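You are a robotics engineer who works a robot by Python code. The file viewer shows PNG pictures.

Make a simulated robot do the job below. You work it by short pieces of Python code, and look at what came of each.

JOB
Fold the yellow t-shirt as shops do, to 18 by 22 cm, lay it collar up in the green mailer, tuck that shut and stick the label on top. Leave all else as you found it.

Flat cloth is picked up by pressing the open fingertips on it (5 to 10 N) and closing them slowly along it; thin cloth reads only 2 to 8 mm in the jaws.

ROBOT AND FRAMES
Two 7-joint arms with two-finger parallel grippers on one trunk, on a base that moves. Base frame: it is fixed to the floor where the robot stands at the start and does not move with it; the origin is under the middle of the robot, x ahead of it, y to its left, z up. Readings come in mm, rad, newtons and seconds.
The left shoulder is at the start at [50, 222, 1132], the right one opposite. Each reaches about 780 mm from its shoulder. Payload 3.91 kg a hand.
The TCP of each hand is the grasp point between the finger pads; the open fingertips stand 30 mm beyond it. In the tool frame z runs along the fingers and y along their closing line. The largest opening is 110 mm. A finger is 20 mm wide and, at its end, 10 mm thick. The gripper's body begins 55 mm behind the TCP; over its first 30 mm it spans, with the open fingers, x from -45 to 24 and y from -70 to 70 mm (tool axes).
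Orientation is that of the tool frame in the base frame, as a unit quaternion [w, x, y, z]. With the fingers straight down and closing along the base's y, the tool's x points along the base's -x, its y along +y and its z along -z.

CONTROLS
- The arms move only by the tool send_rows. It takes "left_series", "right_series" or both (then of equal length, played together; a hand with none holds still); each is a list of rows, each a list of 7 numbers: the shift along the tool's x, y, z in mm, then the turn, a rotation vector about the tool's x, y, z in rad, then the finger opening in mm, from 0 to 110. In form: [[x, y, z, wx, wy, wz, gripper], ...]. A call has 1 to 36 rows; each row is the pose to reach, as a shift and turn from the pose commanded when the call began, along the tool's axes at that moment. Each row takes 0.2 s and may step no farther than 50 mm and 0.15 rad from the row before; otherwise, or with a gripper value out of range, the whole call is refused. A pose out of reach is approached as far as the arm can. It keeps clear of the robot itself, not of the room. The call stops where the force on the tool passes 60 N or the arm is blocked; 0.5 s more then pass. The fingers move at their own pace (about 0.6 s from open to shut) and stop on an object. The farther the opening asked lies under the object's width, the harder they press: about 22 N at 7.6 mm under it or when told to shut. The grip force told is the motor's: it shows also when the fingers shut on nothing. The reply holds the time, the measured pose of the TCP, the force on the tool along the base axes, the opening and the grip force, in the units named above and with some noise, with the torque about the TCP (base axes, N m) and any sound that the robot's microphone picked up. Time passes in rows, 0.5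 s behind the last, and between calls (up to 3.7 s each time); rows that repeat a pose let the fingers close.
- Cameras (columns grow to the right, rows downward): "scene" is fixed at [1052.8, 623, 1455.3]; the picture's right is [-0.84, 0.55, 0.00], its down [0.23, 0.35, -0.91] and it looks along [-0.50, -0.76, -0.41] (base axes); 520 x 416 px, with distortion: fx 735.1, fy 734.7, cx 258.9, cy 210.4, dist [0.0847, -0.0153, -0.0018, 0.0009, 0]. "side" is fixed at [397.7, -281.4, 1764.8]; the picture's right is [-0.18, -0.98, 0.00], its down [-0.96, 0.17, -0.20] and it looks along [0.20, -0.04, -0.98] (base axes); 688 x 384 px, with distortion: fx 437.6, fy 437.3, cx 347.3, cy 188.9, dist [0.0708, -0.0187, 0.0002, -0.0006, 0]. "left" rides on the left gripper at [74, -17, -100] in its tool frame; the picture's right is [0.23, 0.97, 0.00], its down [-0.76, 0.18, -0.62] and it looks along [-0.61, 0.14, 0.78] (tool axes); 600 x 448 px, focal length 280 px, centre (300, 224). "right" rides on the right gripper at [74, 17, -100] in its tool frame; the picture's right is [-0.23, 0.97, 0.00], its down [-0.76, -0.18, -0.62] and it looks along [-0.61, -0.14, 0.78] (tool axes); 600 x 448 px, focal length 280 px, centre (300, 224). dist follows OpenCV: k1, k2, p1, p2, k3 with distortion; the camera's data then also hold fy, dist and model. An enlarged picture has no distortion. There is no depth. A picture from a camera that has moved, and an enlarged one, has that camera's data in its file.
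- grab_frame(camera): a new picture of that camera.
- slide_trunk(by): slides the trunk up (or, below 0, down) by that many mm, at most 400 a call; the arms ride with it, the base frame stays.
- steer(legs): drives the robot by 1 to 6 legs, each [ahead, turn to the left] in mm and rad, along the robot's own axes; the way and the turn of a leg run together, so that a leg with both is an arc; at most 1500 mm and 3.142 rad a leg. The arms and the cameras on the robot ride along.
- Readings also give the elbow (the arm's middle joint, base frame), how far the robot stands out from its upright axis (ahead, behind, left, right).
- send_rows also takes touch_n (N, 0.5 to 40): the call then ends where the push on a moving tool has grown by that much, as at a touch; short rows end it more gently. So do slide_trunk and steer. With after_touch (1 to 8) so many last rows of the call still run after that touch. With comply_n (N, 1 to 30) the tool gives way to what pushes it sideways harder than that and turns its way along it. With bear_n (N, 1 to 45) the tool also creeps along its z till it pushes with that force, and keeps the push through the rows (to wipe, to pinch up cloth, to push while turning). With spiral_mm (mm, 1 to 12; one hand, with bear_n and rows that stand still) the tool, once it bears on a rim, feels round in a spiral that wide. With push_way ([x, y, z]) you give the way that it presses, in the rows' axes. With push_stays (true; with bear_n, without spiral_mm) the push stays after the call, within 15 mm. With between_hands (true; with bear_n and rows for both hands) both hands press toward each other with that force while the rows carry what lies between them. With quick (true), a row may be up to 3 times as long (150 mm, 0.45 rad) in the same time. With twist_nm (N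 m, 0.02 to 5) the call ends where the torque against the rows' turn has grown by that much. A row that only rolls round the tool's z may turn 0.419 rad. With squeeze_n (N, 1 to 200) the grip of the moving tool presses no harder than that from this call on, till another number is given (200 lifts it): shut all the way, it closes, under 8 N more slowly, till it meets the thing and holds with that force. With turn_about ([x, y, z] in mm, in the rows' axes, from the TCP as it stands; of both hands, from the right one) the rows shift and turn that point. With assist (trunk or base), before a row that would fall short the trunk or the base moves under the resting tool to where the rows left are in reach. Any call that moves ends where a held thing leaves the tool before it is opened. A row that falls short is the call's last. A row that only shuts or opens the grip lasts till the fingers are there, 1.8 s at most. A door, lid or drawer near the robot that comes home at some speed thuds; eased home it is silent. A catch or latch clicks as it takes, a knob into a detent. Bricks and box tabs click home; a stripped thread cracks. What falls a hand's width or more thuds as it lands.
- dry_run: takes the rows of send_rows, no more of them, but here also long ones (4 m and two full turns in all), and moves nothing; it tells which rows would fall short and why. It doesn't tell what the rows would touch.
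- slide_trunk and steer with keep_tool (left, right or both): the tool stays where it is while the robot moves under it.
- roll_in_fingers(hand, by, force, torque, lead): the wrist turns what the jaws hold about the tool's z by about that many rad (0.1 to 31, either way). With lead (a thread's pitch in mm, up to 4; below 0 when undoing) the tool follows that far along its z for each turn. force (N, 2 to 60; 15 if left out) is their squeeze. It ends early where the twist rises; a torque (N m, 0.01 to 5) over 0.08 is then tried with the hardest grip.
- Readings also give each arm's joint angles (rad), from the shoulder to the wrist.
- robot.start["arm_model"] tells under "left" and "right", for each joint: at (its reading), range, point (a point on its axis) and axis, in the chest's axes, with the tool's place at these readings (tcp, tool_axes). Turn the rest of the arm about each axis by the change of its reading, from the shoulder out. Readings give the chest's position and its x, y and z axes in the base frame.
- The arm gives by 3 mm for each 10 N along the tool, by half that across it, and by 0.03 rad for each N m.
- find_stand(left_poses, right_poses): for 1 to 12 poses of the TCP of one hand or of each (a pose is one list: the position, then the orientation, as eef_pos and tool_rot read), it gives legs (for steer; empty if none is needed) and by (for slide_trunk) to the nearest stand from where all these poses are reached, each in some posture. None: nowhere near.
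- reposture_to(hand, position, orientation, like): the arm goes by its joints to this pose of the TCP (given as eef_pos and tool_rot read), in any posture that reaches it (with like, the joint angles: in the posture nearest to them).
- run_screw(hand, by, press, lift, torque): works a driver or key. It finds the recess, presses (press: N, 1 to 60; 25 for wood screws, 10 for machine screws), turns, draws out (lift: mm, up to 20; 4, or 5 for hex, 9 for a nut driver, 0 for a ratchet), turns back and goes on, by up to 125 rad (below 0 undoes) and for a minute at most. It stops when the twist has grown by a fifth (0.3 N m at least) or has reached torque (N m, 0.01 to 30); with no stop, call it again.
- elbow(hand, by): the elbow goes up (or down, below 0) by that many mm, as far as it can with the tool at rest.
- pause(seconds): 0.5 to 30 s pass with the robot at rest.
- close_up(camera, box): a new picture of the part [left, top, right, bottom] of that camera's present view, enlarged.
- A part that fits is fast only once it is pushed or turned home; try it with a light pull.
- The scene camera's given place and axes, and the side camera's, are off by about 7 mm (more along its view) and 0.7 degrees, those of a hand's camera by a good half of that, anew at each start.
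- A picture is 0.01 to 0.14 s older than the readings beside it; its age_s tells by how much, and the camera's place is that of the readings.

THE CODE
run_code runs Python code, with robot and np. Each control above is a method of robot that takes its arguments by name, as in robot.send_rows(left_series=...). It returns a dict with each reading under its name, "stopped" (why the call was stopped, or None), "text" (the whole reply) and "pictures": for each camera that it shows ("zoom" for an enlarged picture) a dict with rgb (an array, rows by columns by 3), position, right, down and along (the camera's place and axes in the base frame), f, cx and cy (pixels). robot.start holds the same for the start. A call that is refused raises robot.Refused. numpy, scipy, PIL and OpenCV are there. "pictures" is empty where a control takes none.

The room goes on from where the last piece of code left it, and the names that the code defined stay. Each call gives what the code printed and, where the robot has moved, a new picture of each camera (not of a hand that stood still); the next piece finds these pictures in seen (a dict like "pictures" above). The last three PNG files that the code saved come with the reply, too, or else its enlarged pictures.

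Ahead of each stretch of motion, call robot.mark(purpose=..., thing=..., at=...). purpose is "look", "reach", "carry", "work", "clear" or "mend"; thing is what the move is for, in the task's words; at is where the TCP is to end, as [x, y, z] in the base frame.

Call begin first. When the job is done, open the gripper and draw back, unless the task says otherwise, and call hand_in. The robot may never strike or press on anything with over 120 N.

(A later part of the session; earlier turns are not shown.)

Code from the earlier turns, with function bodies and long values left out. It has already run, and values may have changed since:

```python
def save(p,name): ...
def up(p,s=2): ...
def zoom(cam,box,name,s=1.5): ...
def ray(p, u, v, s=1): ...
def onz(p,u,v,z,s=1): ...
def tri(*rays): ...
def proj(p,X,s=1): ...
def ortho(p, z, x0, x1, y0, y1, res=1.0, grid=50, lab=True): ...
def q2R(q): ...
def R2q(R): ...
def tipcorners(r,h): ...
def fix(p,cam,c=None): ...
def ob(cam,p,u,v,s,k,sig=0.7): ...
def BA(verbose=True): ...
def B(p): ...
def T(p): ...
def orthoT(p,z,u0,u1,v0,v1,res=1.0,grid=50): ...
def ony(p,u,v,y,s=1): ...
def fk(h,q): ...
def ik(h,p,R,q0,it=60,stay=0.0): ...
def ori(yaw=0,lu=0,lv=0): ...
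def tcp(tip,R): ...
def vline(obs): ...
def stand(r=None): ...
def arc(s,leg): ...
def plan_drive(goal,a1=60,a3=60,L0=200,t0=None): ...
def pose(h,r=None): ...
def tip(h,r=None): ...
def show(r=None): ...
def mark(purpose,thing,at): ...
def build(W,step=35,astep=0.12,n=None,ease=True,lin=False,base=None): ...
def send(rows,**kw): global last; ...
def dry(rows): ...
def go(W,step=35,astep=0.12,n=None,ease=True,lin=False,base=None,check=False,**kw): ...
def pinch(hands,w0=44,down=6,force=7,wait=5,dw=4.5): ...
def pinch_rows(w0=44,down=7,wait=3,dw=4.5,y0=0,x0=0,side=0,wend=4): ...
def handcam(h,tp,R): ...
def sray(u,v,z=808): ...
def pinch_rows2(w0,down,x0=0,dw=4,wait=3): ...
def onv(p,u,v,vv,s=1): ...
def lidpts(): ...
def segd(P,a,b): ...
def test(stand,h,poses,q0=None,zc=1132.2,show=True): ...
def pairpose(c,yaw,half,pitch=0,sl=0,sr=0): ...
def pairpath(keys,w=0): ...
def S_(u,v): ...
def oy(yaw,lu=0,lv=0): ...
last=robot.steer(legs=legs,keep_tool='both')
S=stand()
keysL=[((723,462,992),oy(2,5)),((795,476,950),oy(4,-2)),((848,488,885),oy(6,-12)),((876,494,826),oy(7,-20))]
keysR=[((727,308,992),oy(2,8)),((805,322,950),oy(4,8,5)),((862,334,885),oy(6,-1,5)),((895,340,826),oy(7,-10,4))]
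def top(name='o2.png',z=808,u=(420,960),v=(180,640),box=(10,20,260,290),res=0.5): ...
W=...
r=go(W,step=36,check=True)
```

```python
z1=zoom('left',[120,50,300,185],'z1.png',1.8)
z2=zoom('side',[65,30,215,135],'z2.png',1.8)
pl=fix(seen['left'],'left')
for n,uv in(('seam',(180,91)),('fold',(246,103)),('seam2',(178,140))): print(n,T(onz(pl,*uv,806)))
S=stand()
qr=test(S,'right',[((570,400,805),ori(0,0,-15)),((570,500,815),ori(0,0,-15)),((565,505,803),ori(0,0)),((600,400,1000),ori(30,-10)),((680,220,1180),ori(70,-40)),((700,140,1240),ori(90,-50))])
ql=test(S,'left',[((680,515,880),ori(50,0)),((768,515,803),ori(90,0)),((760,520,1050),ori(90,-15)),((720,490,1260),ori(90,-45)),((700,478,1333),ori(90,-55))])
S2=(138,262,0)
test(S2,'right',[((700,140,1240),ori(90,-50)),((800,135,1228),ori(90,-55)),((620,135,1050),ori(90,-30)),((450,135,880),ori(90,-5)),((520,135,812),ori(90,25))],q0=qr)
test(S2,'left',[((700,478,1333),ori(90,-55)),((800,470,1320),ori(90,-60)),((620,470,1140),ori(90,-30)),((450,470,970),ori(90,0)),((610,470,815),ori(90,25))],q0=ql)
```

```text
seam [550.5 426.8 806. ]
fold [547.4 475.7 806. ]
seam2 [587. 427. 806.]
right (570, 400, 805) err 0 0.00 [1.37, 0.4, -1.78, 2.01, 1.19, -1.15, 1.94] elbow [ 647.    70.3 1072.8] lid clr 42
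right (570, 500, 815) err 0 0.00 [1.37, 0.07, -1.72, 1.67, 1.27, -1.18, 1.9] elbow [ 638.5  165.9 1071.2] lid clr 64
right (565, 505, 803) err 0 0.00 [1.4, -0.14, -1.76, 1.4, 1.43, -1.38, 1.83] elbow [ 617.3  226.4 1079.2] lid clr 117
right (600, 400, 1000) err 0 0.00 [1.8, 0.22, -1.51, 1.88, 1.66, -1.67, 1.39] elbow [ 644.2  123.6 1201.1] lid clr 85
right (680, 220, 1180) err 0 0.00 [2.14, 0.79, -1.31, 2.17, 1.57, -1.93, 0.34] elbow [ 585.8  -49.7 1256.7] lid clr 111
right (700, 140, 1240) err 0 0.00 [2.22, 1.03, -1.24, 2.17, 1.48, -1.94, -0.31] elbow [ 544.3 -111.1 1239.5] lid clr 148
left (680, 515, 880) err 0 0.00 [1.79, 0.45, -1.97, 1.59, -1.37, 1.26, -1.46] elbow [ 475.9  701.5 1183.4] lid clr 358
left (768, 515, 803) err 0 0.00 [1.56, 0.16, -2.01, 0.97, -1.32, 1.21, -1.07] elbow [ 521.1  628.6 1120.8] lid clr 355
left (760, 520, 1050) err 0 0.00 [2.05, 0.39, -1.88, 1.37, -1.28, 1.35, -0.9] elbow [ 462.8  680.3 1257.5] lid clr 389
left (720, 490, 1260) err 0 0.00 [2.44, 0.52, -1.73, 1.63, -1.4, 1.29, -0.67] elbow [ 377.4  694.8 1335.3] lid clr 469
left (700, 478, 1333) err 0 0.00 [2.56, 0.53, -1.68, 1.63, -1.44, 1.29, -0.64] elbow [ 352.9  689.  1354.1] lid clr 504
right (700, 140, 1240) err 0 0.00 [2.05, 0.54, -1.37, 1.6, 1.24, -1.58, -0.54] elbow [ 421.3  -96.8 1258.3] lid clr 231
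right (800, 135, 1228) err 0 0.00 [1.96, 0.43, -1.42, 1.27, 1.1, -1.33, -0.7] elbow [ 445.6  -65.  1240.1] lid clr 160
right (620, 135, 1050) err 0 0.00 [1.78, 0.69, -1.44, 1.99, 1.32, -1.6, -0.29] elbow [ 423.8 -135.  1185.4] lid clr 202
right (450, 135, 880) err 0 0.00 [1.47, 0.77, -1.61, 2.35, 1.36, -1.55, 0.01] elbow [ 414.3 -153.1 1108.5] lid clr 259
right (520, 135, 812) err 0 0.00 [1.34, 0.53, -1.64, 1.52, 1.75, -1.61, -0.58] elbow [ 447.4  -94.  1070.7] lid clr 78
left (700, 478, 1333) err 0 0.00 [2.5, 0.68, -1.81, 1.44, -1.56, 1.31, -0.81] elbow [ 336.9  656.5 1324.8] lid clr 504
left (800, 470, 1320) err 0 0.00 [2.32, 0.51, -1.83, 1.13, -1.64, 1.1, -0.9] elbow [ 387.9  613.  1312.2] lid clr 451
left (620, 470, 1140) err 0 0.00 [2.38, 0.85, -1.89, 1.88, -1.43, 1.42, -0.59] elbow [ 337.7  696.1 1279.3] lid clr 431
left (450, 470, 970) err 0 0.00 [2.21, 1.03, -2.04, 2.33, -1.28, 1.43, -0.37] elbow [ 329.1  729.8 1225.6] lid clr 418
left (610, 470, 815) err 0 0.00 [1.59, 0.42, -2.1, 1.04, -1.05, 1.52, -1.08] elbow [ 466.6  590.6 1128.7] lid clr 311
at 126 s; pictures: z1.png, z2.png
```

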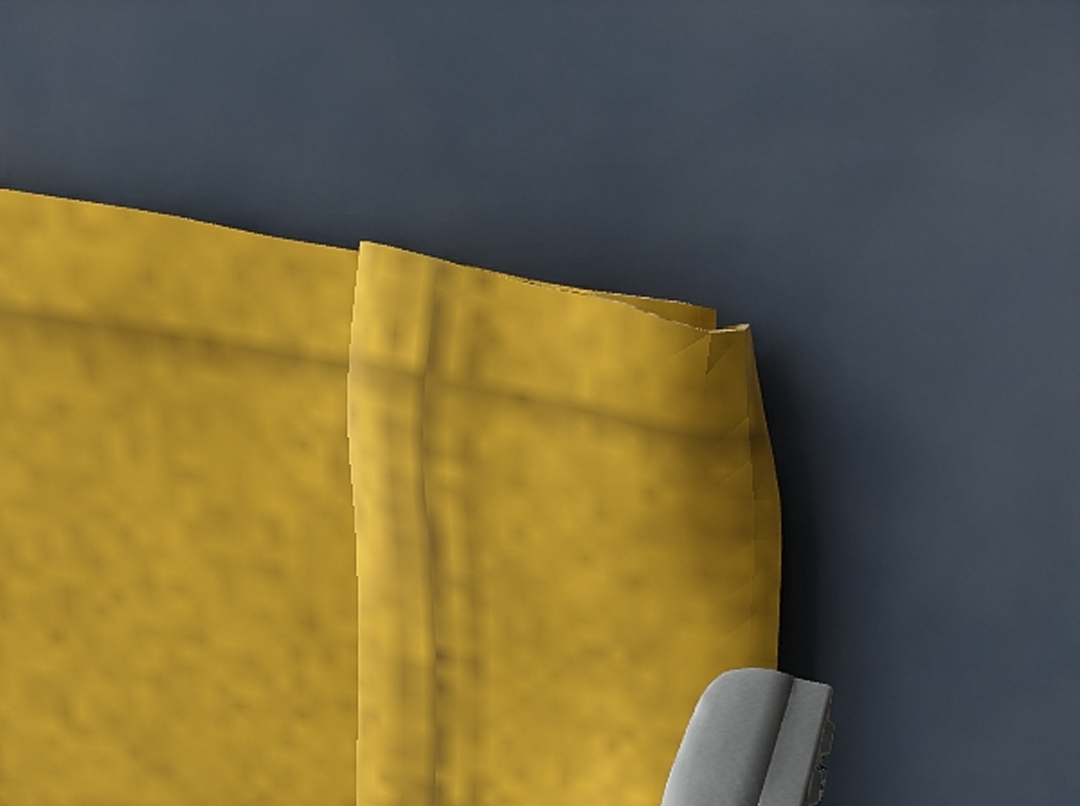

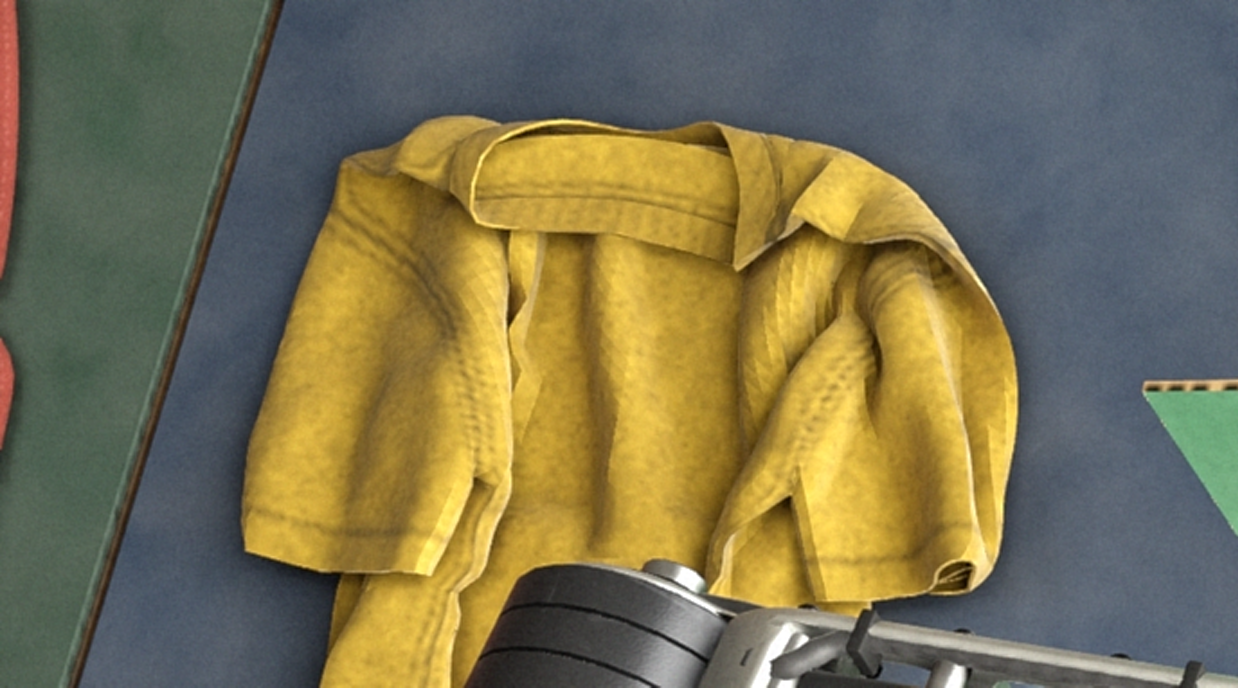

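```python
W={'left':[((680,517,890),ori(50,3),36),((760,513,850),ori(88,0),34),((766,512,834),ori(90,0),34)],
   'right':[((570,330,870),ori(0,3,-8),10),((566,395,830),ori(0,0,-13),0),((566,402,806.5),ori(0,0,-14),0)]}
r=go(W,step=32,astep=0.13,check=True)
if 'every row is in reach' in r['text']:
    mark('mend','yellow t-shirt',(566,400,836))
    go(W,step=32,astep=0.13)
```

```text
rows 15
DRY every row is in reach
rows 15
t 129.7 stopped None stand [250.6 295.6  14.8] chest z 1132.7
  left tip [766.1 511.1 833.8] z [-0.0, 0.0, -1.0] x [-0.0, -1.0, -0.0] w 34.8 gf 0.1 F [-0.4 -0.6  0.2] elbow [ 517.5  628.7 1138. ] q [1.62, 0.15, -2.0, 0.98, -1.28, 1.26, -1.06]
  right tip [566.9 402.2 806.6] z [-0.0, 0.24, -0.97] x [-1.0, 0.01, 0.0] w 0.0 gf 17.5 F [ 1.1 -0.2 -0.3] elbow [ 644.1   76.9 1076. ] q [1.38, 0.39, -1.78, 2.0, 1.21, -1.16, 1.94]
   ["left joints allow a turn about the tool's z of: [1.92, -4.189]", "right joints allow a turn about the tool's z of: [1.745, -5.061]", 'stops so far: 1']
at 130 s; pictures: scene, right, left, side
```

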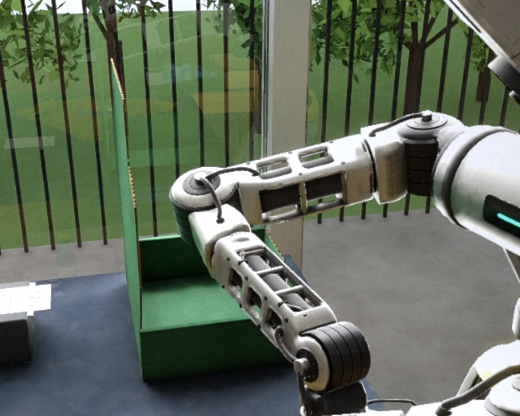

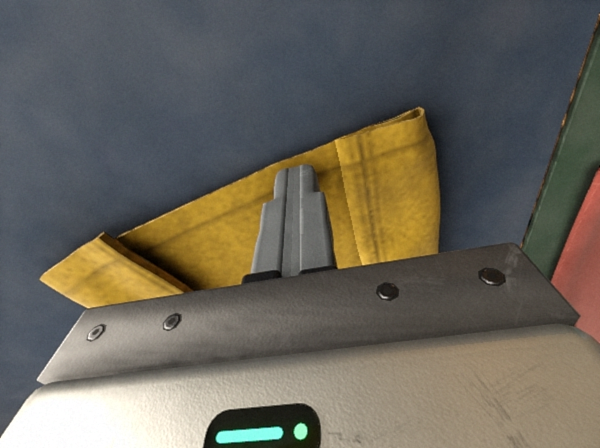

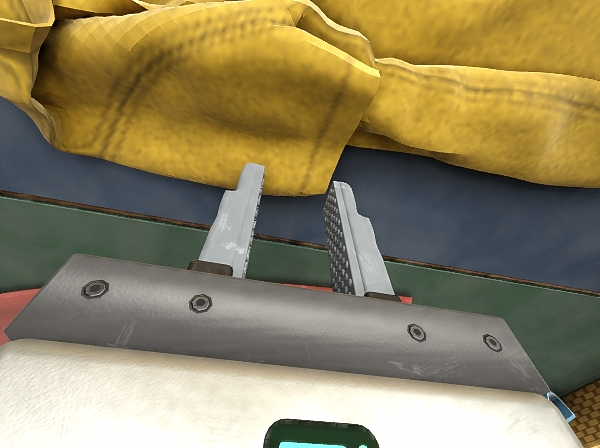

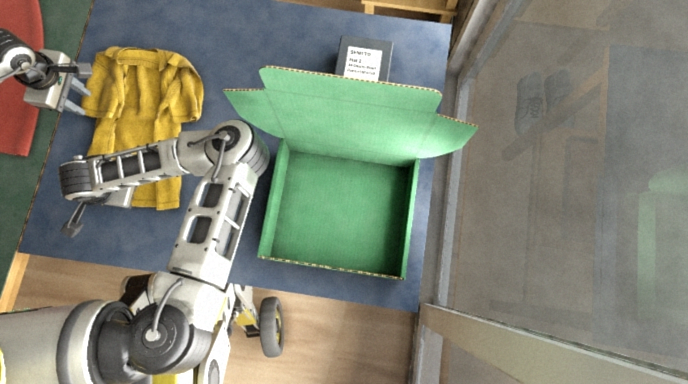

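```python
rows=[[r[0],-5*min(1,(i+1)/3),r[2],0,0,0,r[6]] for i,r in enumerate(pinch_rows2(34,25,0,wait=2))]
mark('mend','yellow t-shirt',(771,511,832))
send({'left_series':rows},bear_n=7)
W={'right':[((566,412,804.8),ori(0,0,0),0),((566,445,804.8),ori(0,0,0),0),((566,475,809),ori(0,0,0),0),((566,500,818),ori(0,0,0),0),((566,515,822),ori(0,0,0),0)]}
r=go(W,step=12,check=True)
if 'every row is in reach' in r['text']:
    mark('mend','yellow t-shirt',(566,515,852))
    go(W,step=12)
```

```text
t 138.0 stopped None stand [250.6 295.6  14.8] chest z 1132.7
  left tip [771.2 511.1 803.3] z [0.01, 0.0, -1.0] x [-0.01, -1.0, -0.0] w 7.7 gf 4.3 F [-0.4 -0.9  7.2] elbow [ 520.4  620.2 1118. ] q [1.55, 0.12, -2.01, 0.91, -1.31, 1.21, -1.09]
  right tip [566.9 402.1 807.1] z [-0.0, 0.24, -0.97] x [-1.0, 0.01, 0.0] w 0.0 gf 17.4 F [ 1.1 -0.2 -0.4] elbow [ 644.1   76.9 1076. ] q [1.38, 0.39, -1.78, 2.0, 1.21, -1.16, 1.94]
   ["left joints allow a turn about the tool's z of: [1.92, -4.189]", 'stops so far: 1']
rows 13
DRY every row is in reach
rows 13
t 140.9 stopped None stand [250.6 295.6  14.8] chest z 1132.1
  left tip [771.2 511.1 803.3] z [0.01, 0.0, -1.0] x [-0.01, -1.0, -0.0] w 7.7 gf 4.4 F [-0.4 -1.   7.3] elbow [ 520.4  620.2 1118. ] q [1.55, 0.12, -2.01, 0.91, -1.31, 1.21, -1.09]
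  right tip [566.2 515.  822.1] z [-0.0, 0.0, -1.0] x [-1.0, 0.0, 0.0] w 0.0 gf 16.8 F [-0.3  0.6 -1.1] elbow [ 613.4  233.4 1087. ] q [1.43, -0.15, -1.72, 1.37, 1.46, -1.42, 1.8]
   ["right joints allow a turn about the tool's z of: [1.222, -4.712]", 'stops so far: 1']
at 141 s; pictures: scene, right, left, side
```

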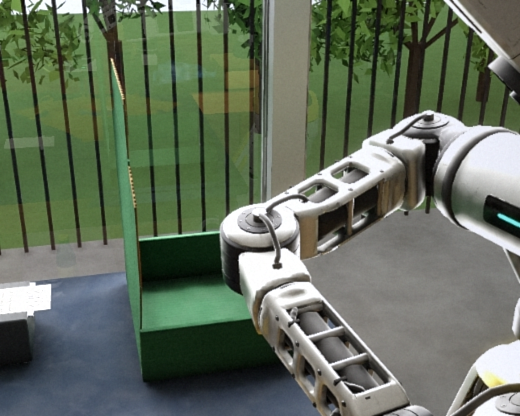

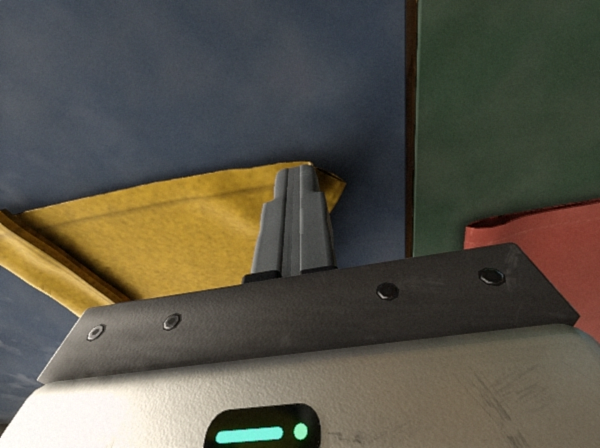

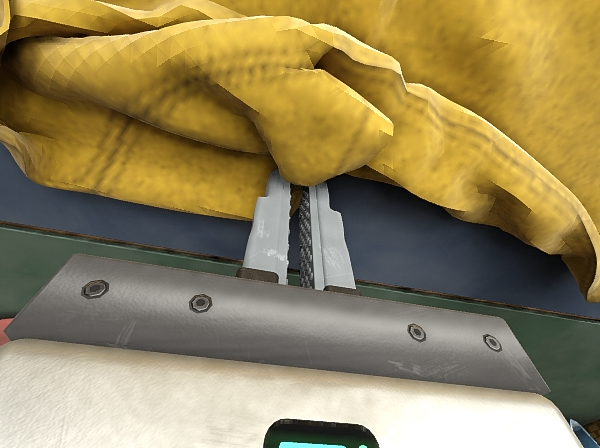

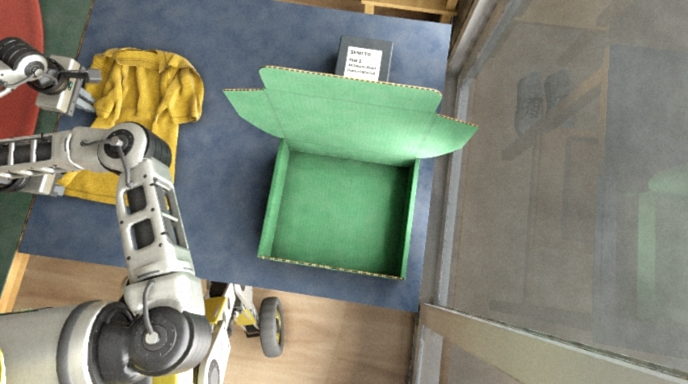

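```python
z1=zoom('right',[170,110,410,290],'z1.png',1.8)
z2=zoom('left',[420,130,600,330],'z2.png',1.8)
pr=fix(seen['right'],'right')
for z in(803,815): print(z,[T(onz(pr,*uv,z)) for uv in((347,181),(310,161),(240,168),(160,181),(22,211),(333,210))])
```

```text
803 [array([582.3, 541.5, 803. ]), array([564.4, 522.4, 803. ]), array([559.3, 481.5, 803. ]), array([556.3, 431.1, 803. ]), array([555.8, 331.2, 803. ]), array([601.8, 529.9, 803. ])]
815 [array([575.2, 540.8, 815. ]), array([558.6, 523.2, 815. ]), array([554. , 485.6, 815. ]), array([551.3, 439.3, 815. ]), array([550.7, 347.5, 815. ]), array([593. , 530.1, 815. ])]
at 141 s; pictures: z1.png, z2.png
```

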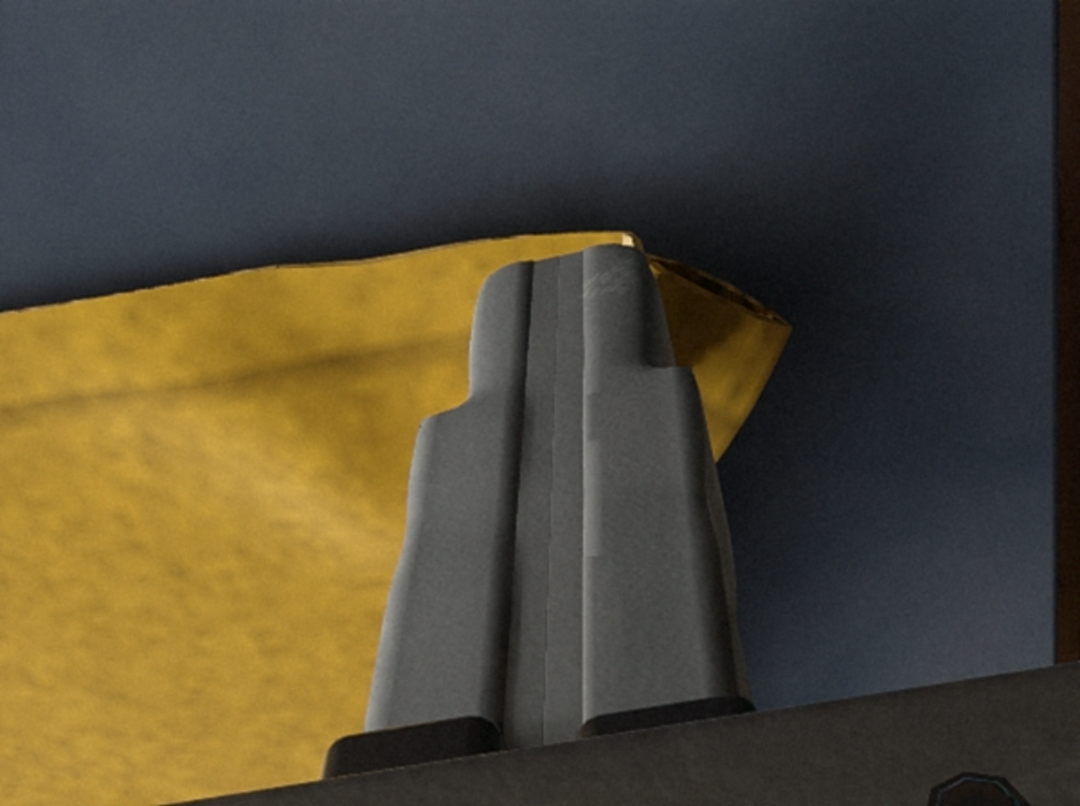

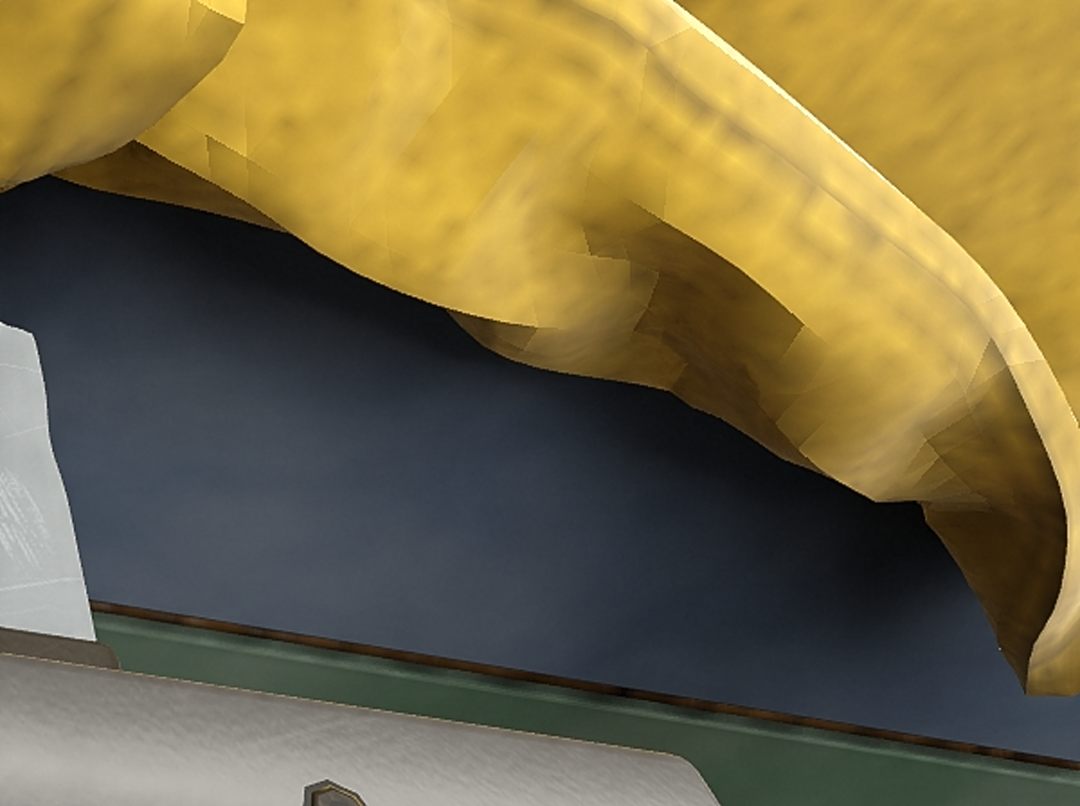

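```python
rows=[[-4,2,0,0,0,0,14],[-9,4,4,0,0,0,26],[-12,5,10,0,0,0,34],[-12,5,14,0,0,0,34],[-12,5,14,0,0,0,34],[-12,5,14,0,0,0,34],[-12,5,14,0,0,0,34]]+[[-12,5,14,0,0,0,w] for w in(30,26,22,18,14,10,6,0,0)]
mark('mend','yellow t-shirt',(578,520,832))
send({'right_series':rows},bear_n=7)
z1=zoom('right',[170,110,410,290],'z1.png',1.8)
```

```text
t 150.5 stopped None stand [250.6 295.6  14.8] chest z 1132.1
  left tip [771.1 511.1 803.4] z [0.01, 0.0, -1.0] x [-0.01, -1.0, -0.0] w 7.4 gf 3.9 F [-1.6 -1.5  5.2] elbow [ 520.8  619.3 1118. ] q [1.55, 0.12, -2.01, 0.9, -1.31, 1.22, -1.1]
  right tip [578.  519.7 802.5] z [0.0, -0.0, -1.0] x [-1.0, -0.0, -0.0] w 7.0 gf 3.6 F [ 1.5 -1.6  6.9] elbow [ 608.6  238.1 1075. ] q [1.39, -0.17, -1.74, 1.29, 1.43, -1.4, 1.74]
   ["right joints allow a turn about the tool's z of: [1.222, -4.712]", 'stops so far: 1']
at 151 s; pictures: scene, right, side, z1.png
```

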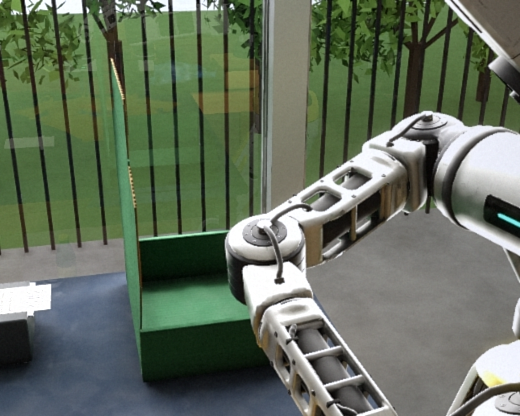

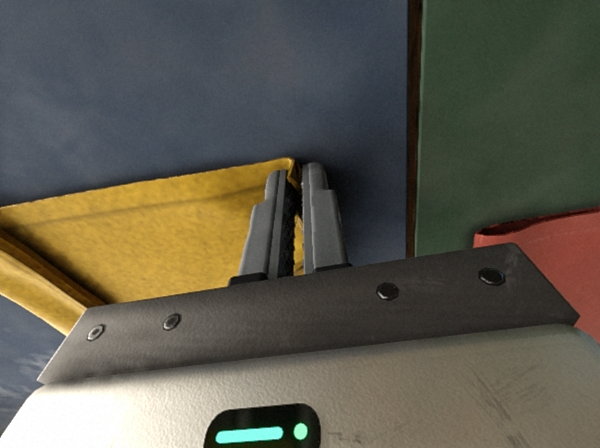

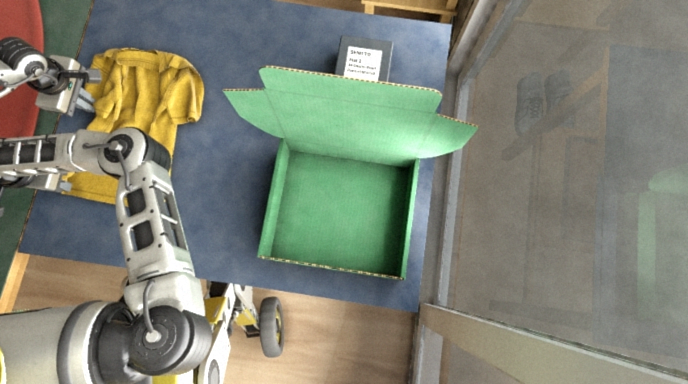

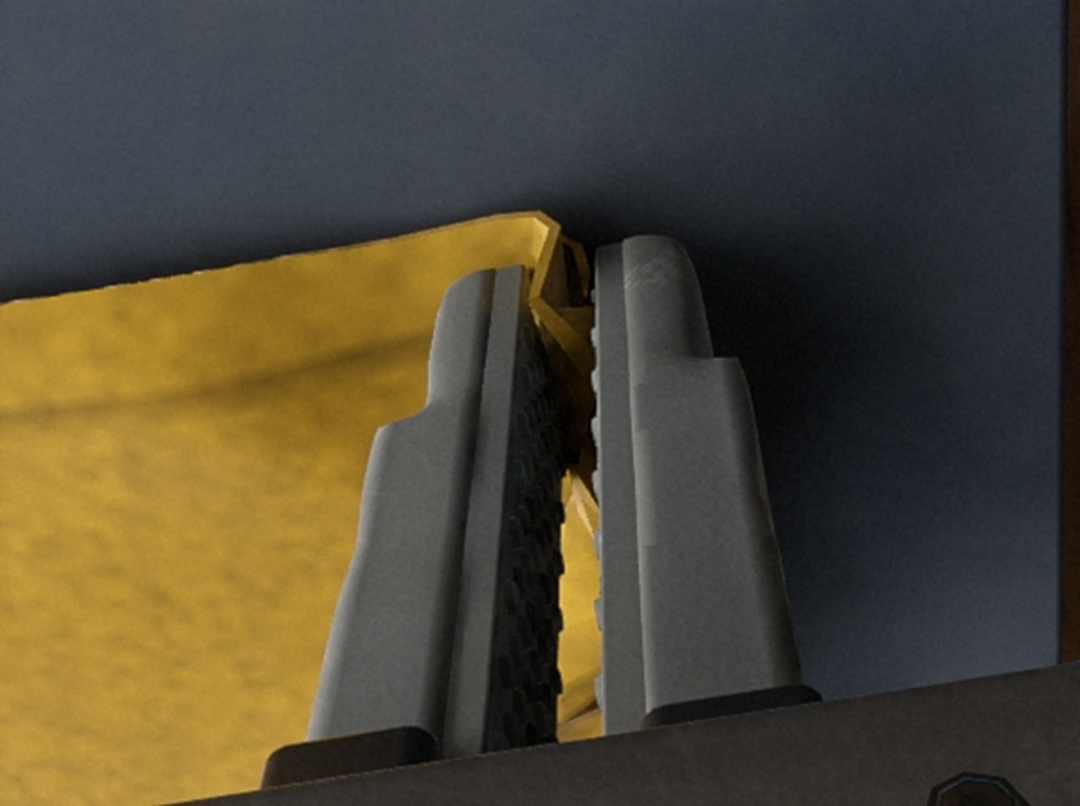

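```python
W={'left':[((768,513,900),ori(90,-3),0),((755,512,1060),ori(90,-18),0),((722,475,1230),ori(90,-42),0),((700,440,1312),ori(90,-52),0)],
   'right':[((582,505,880),ori(6,-2),0),((600,420,990),ori(30,-12),0),((665,245,1155),ori(68,-38),0),((700,146,1234),ori(90,-50),0)]}
r=go(W,step=30,astep=0.12,check=True)
if 'every row is in reach' in r['text']:
    mark('mend','yellow t-shirt',(676,440,1330))
    go(W,step=30,astep=0.12)
```

```text
rows 24
DRY every row is in reach
rows 24
t 155.8 stopped None stand [250.6 295.6  14.8] chest z 1132.9
  left tip [ 703.5  440.2 1308.7] z [0.79, 0.0, -0.62] x [0.0, -1.0, -0.0] w 4.1 gf 21.9 F [-0.9 -2.3 -3.6] elbow [ 371.3  666.2 1360. ] q [2.52, 0.41, -1.67, 1.6, -1.44, 1.31, -0.56]
  right tip [ 701.6  144.6 1228.6] z [0.76, 0.0, -0.64] x [0.0, -1.0, -0.0] w 3.8 gf 22.1 F [4.8 2.6 0.7] elbow [ 523.9 -117.9 1247. ] q [2.35, 1.07, -1.43, 2.2, 1.5, -1.82, -0.3]
   ["left joints allow a turn about the tool's z of: [2.443, -3.665]", "right joints allow a turn about the tool's z of: [3.316, -2.618]", 'stops so far: 1']
at 156 s; pictures: scene, right, left, side
```

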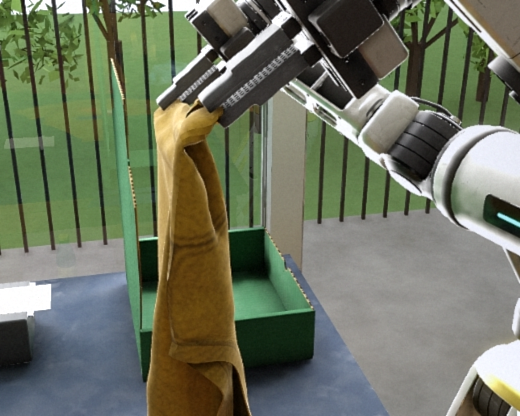

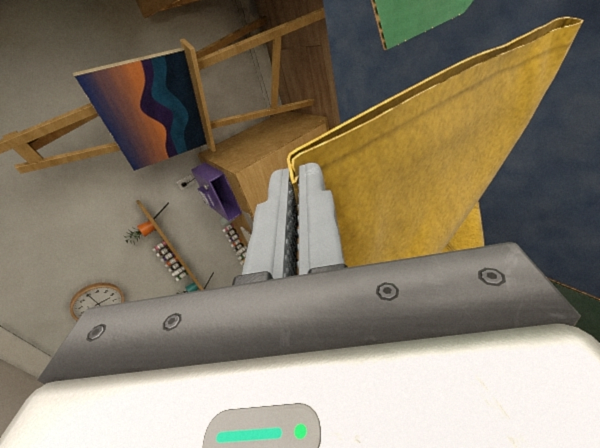

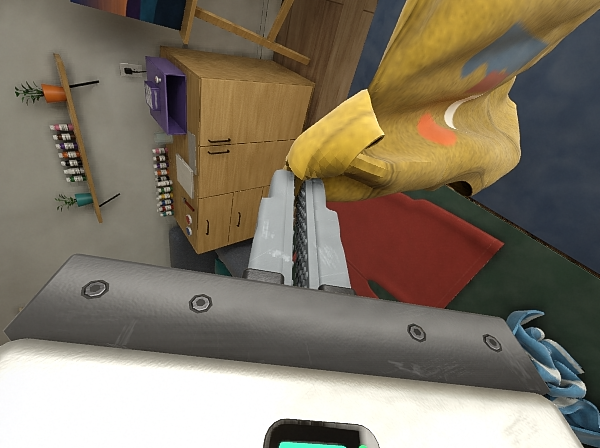

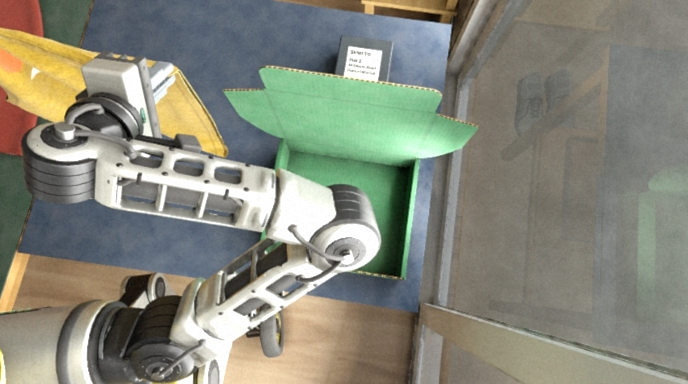

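```python
z1=zoom('left',[260,0,600,255],'z1.png',1.9)
z2=zoom('scene',[60,70,340,416],'z2.png',2)
z3=zoom('side',[0,0,260,170],'z3.png',1.8)
```

```text
at 157 s; pictures: z1.png, z2.png, z3.png
```

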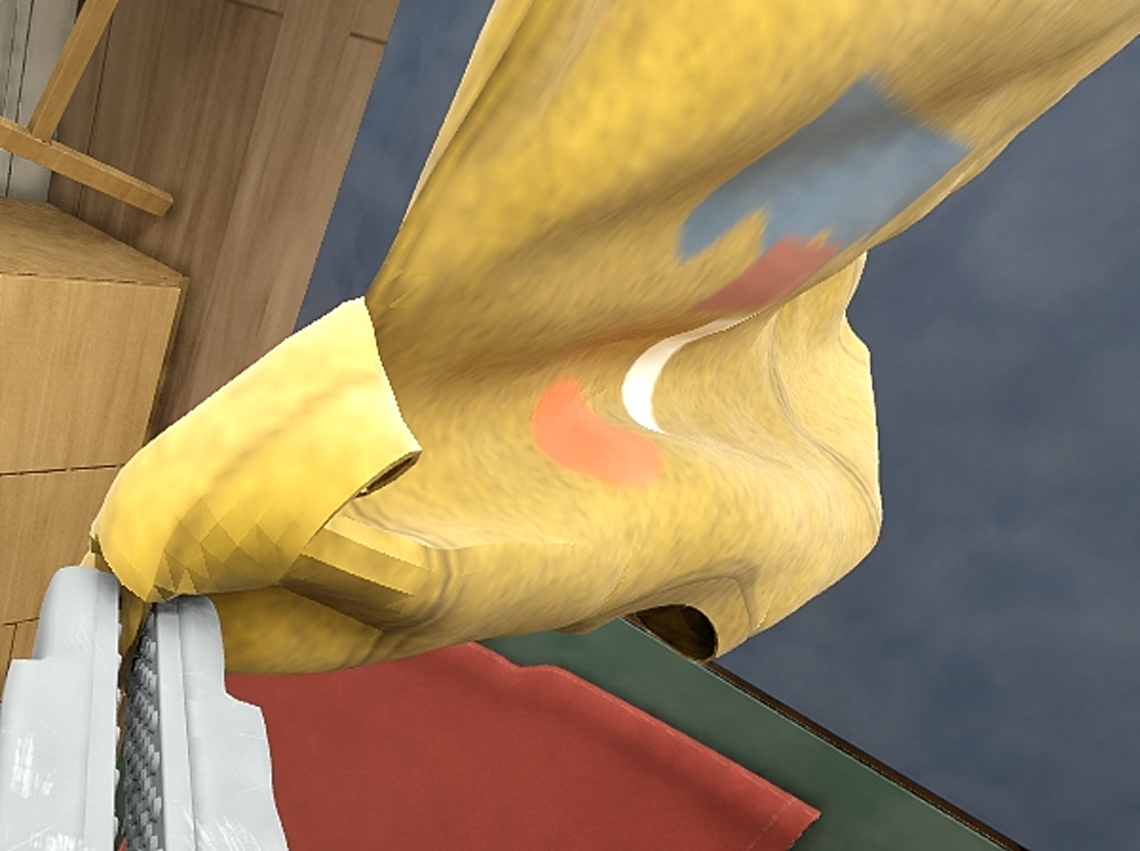

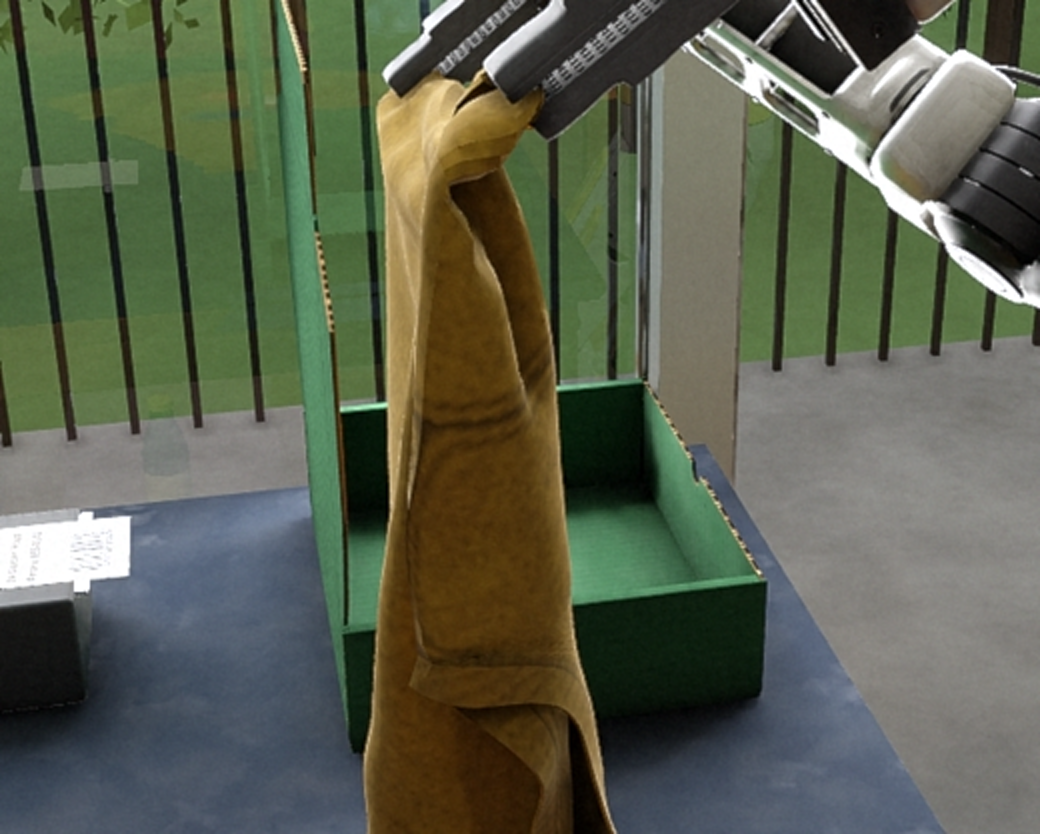

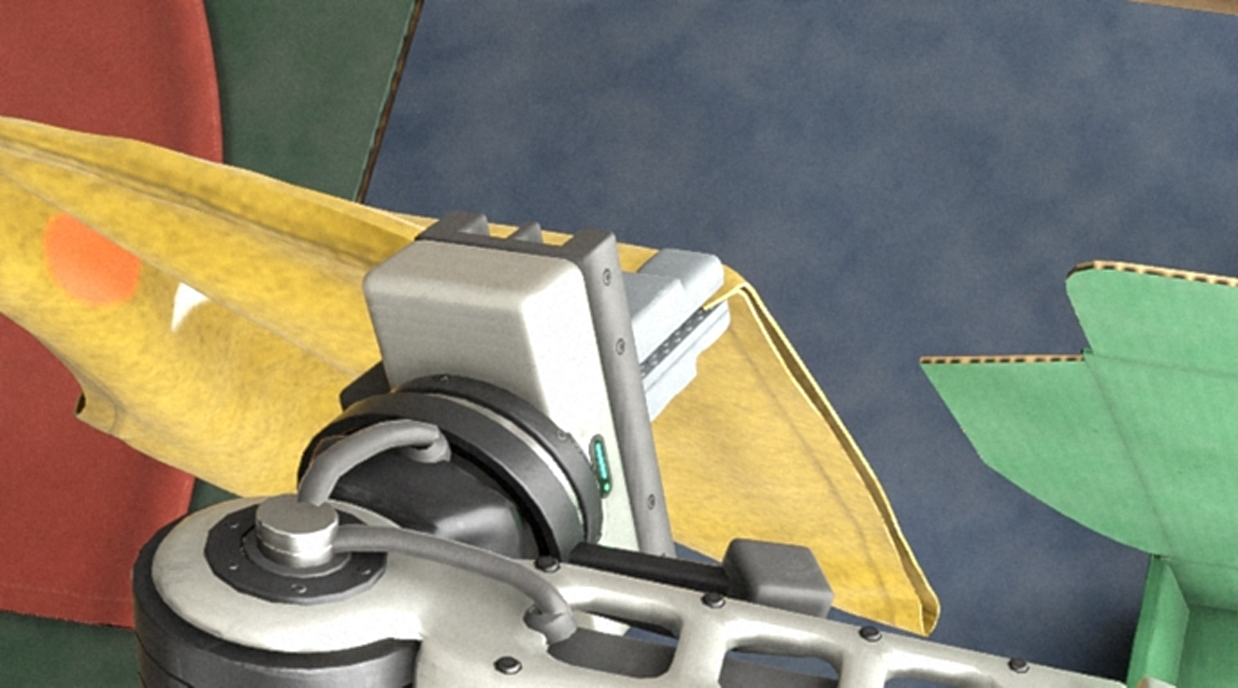

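```python
print(stand()); print(tip('left'),tip('right'))
p=zoom('scene',[0,0,520,416],'a.png',2)
p=zoom('side',[0,0,688,384],'b.png',2)
```

```text
(np.float64(250.61685162262106), np.float64(295.5974351762294), np.float64(14.76011231603191))
[ 703.5  440.2 1308.7] [ 701.6  144.6 1228.6]
at 157 s; pictures: a.png, b.png
```

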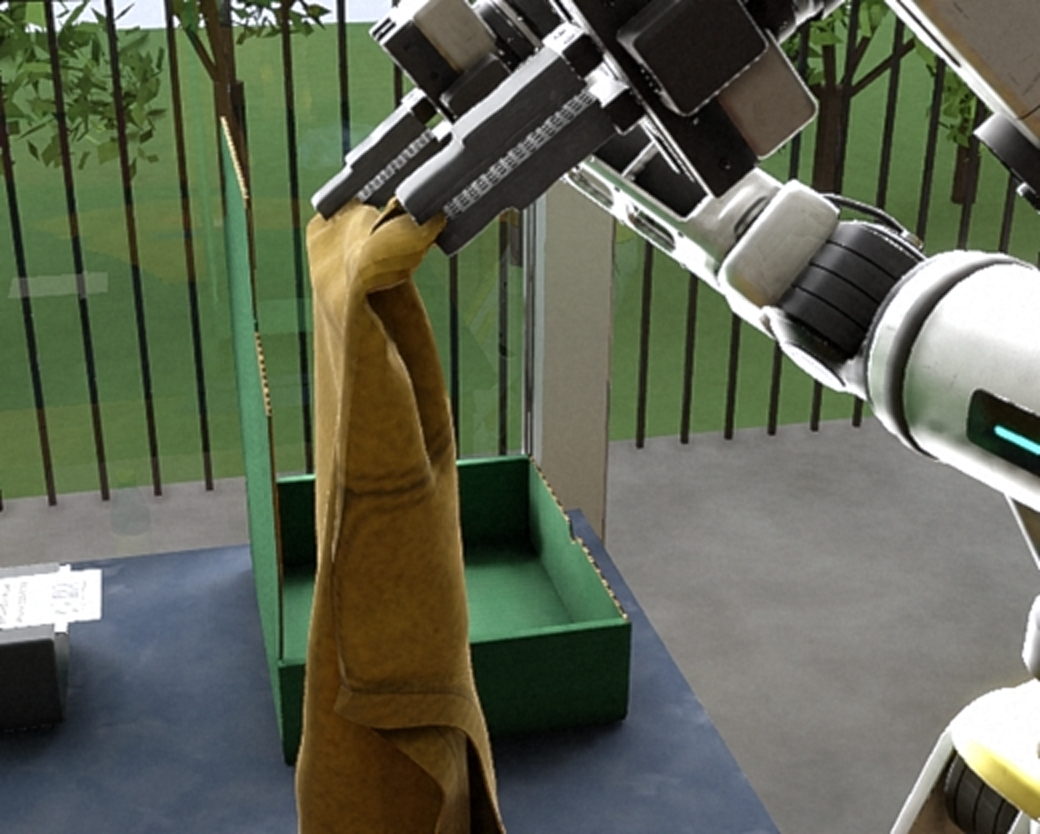

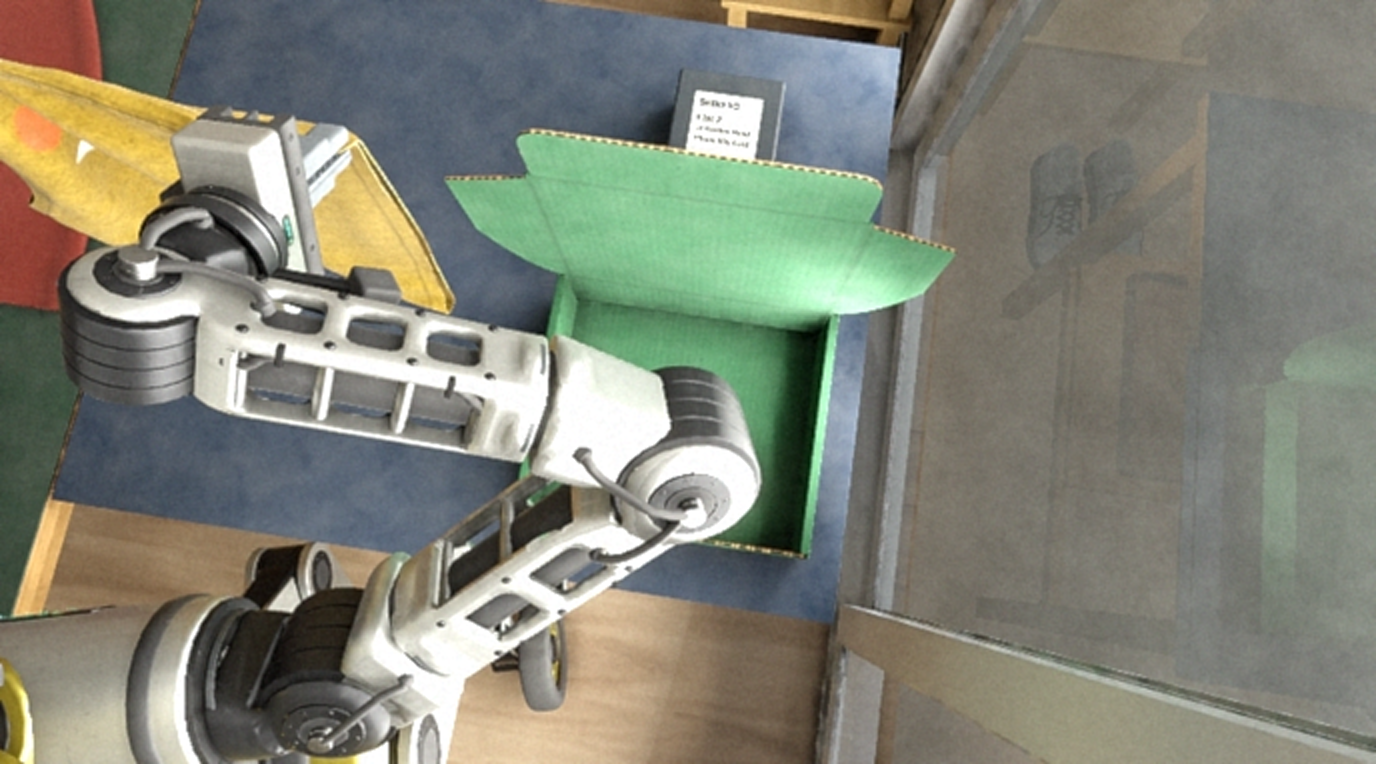

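```python
p=zoom('left',[0,0,600,448],'a.png',1.5)
p=zoom('right',[0,0,600,448],'b.png',1.5)
print(last['text'])
```

```text
clock: 155.8
left_eef_pos: [786.1, 194.8, 1327.2]
left_tool_rot: [0.255, -0.522, 0.732, -0.356]
left_wrist_force: [-1.6, -1.9, -3.6]
left_moment: [-0.13, -0.62, 0.04]
left_grip_width: 4.1
left_grip_force: 21.9
left_joint angles: [2.52, 0.408, -1.67, 1.602, -1.442, 1.309, -0.557]
left_elbow: [568.0, 509.0, 1360.0]
right_eef_pos: [688.7, -84.4, 1247.9]
right_tool_rot: [0.247, -0.527, 0.738, -0.342]
right_wrist_force: [5.4, 0.9, 0.7]
right_moment: [-0.14, 0.63, -0.37]
right_grip_width: 3.8
right_grip_force: 22.1
right_joint angles: [2.353, 1.073, -1.433, 2.196, 1.499, -1.824, -0.295]
right_elbow: [457.0, -282.0, 1247.0]
left joints allow a turn about the tool's z of: [2.443, -3.665]
right joints allow a turn about the tool's z of: [3.316, -2.618]
trunk travel left (down, up): [-374.0, 108.0]
robot x, y, heading: [333.2, 197.9, -0.074]
stands out: [490.0, 290.0, 380.0, 540.0]
chest position: [330.4, 202.8, 1132.9]
chest axes: [[0.9974, -0.072, 0.0], [0.072, 0.9974, 0.0001], [0.0, -0.0001, 1.0]]
stops so far: 1
at 157 s; pictures: a.png, b.png
```

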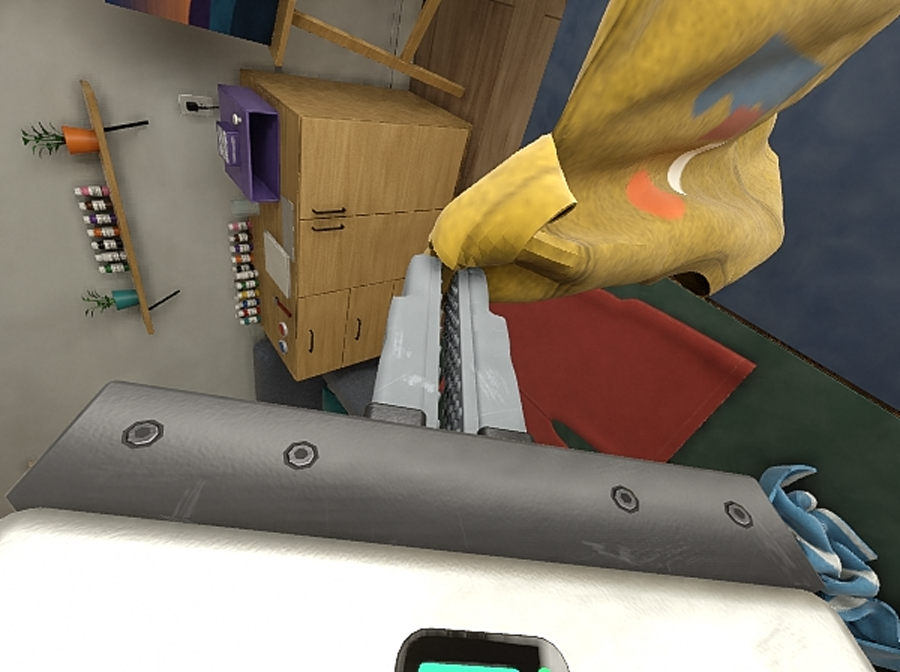

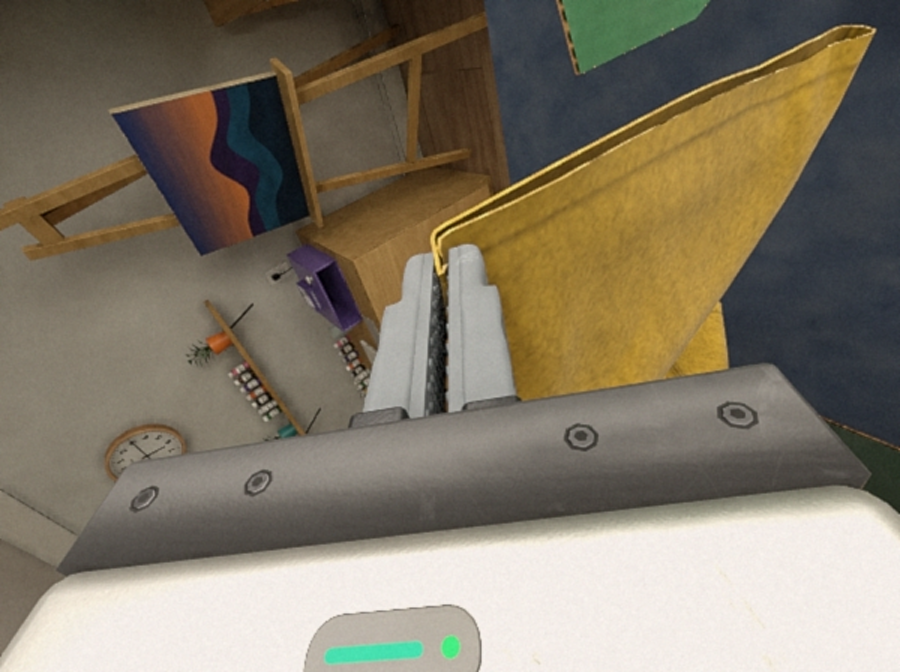

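```python
pS=fix(zoom('scene',[110,90,310,416],'a.png',2),'scene')
pL=fix(zoom('left',[280,0,600,240],'b.png',1.5),'left')
pD=fix(zoom('side',[0,0,240,200],'c.png',1.5),'side')
print(pS['rgb'].shape,pL['rgb'].shape,pD['rgb'].shape,T(pS['position']),T(pL['position']),T(pD['position']))
```

```text
(417, 520, 3) (448, 600, 3) (382, 688, 3) [ 789.8  934.6 1455.2] [ 612.8  363.2 1399.9] [ 464.7 -134.8 1775.8]
at 157 s; pictures: a.png, b.png, c.png
```

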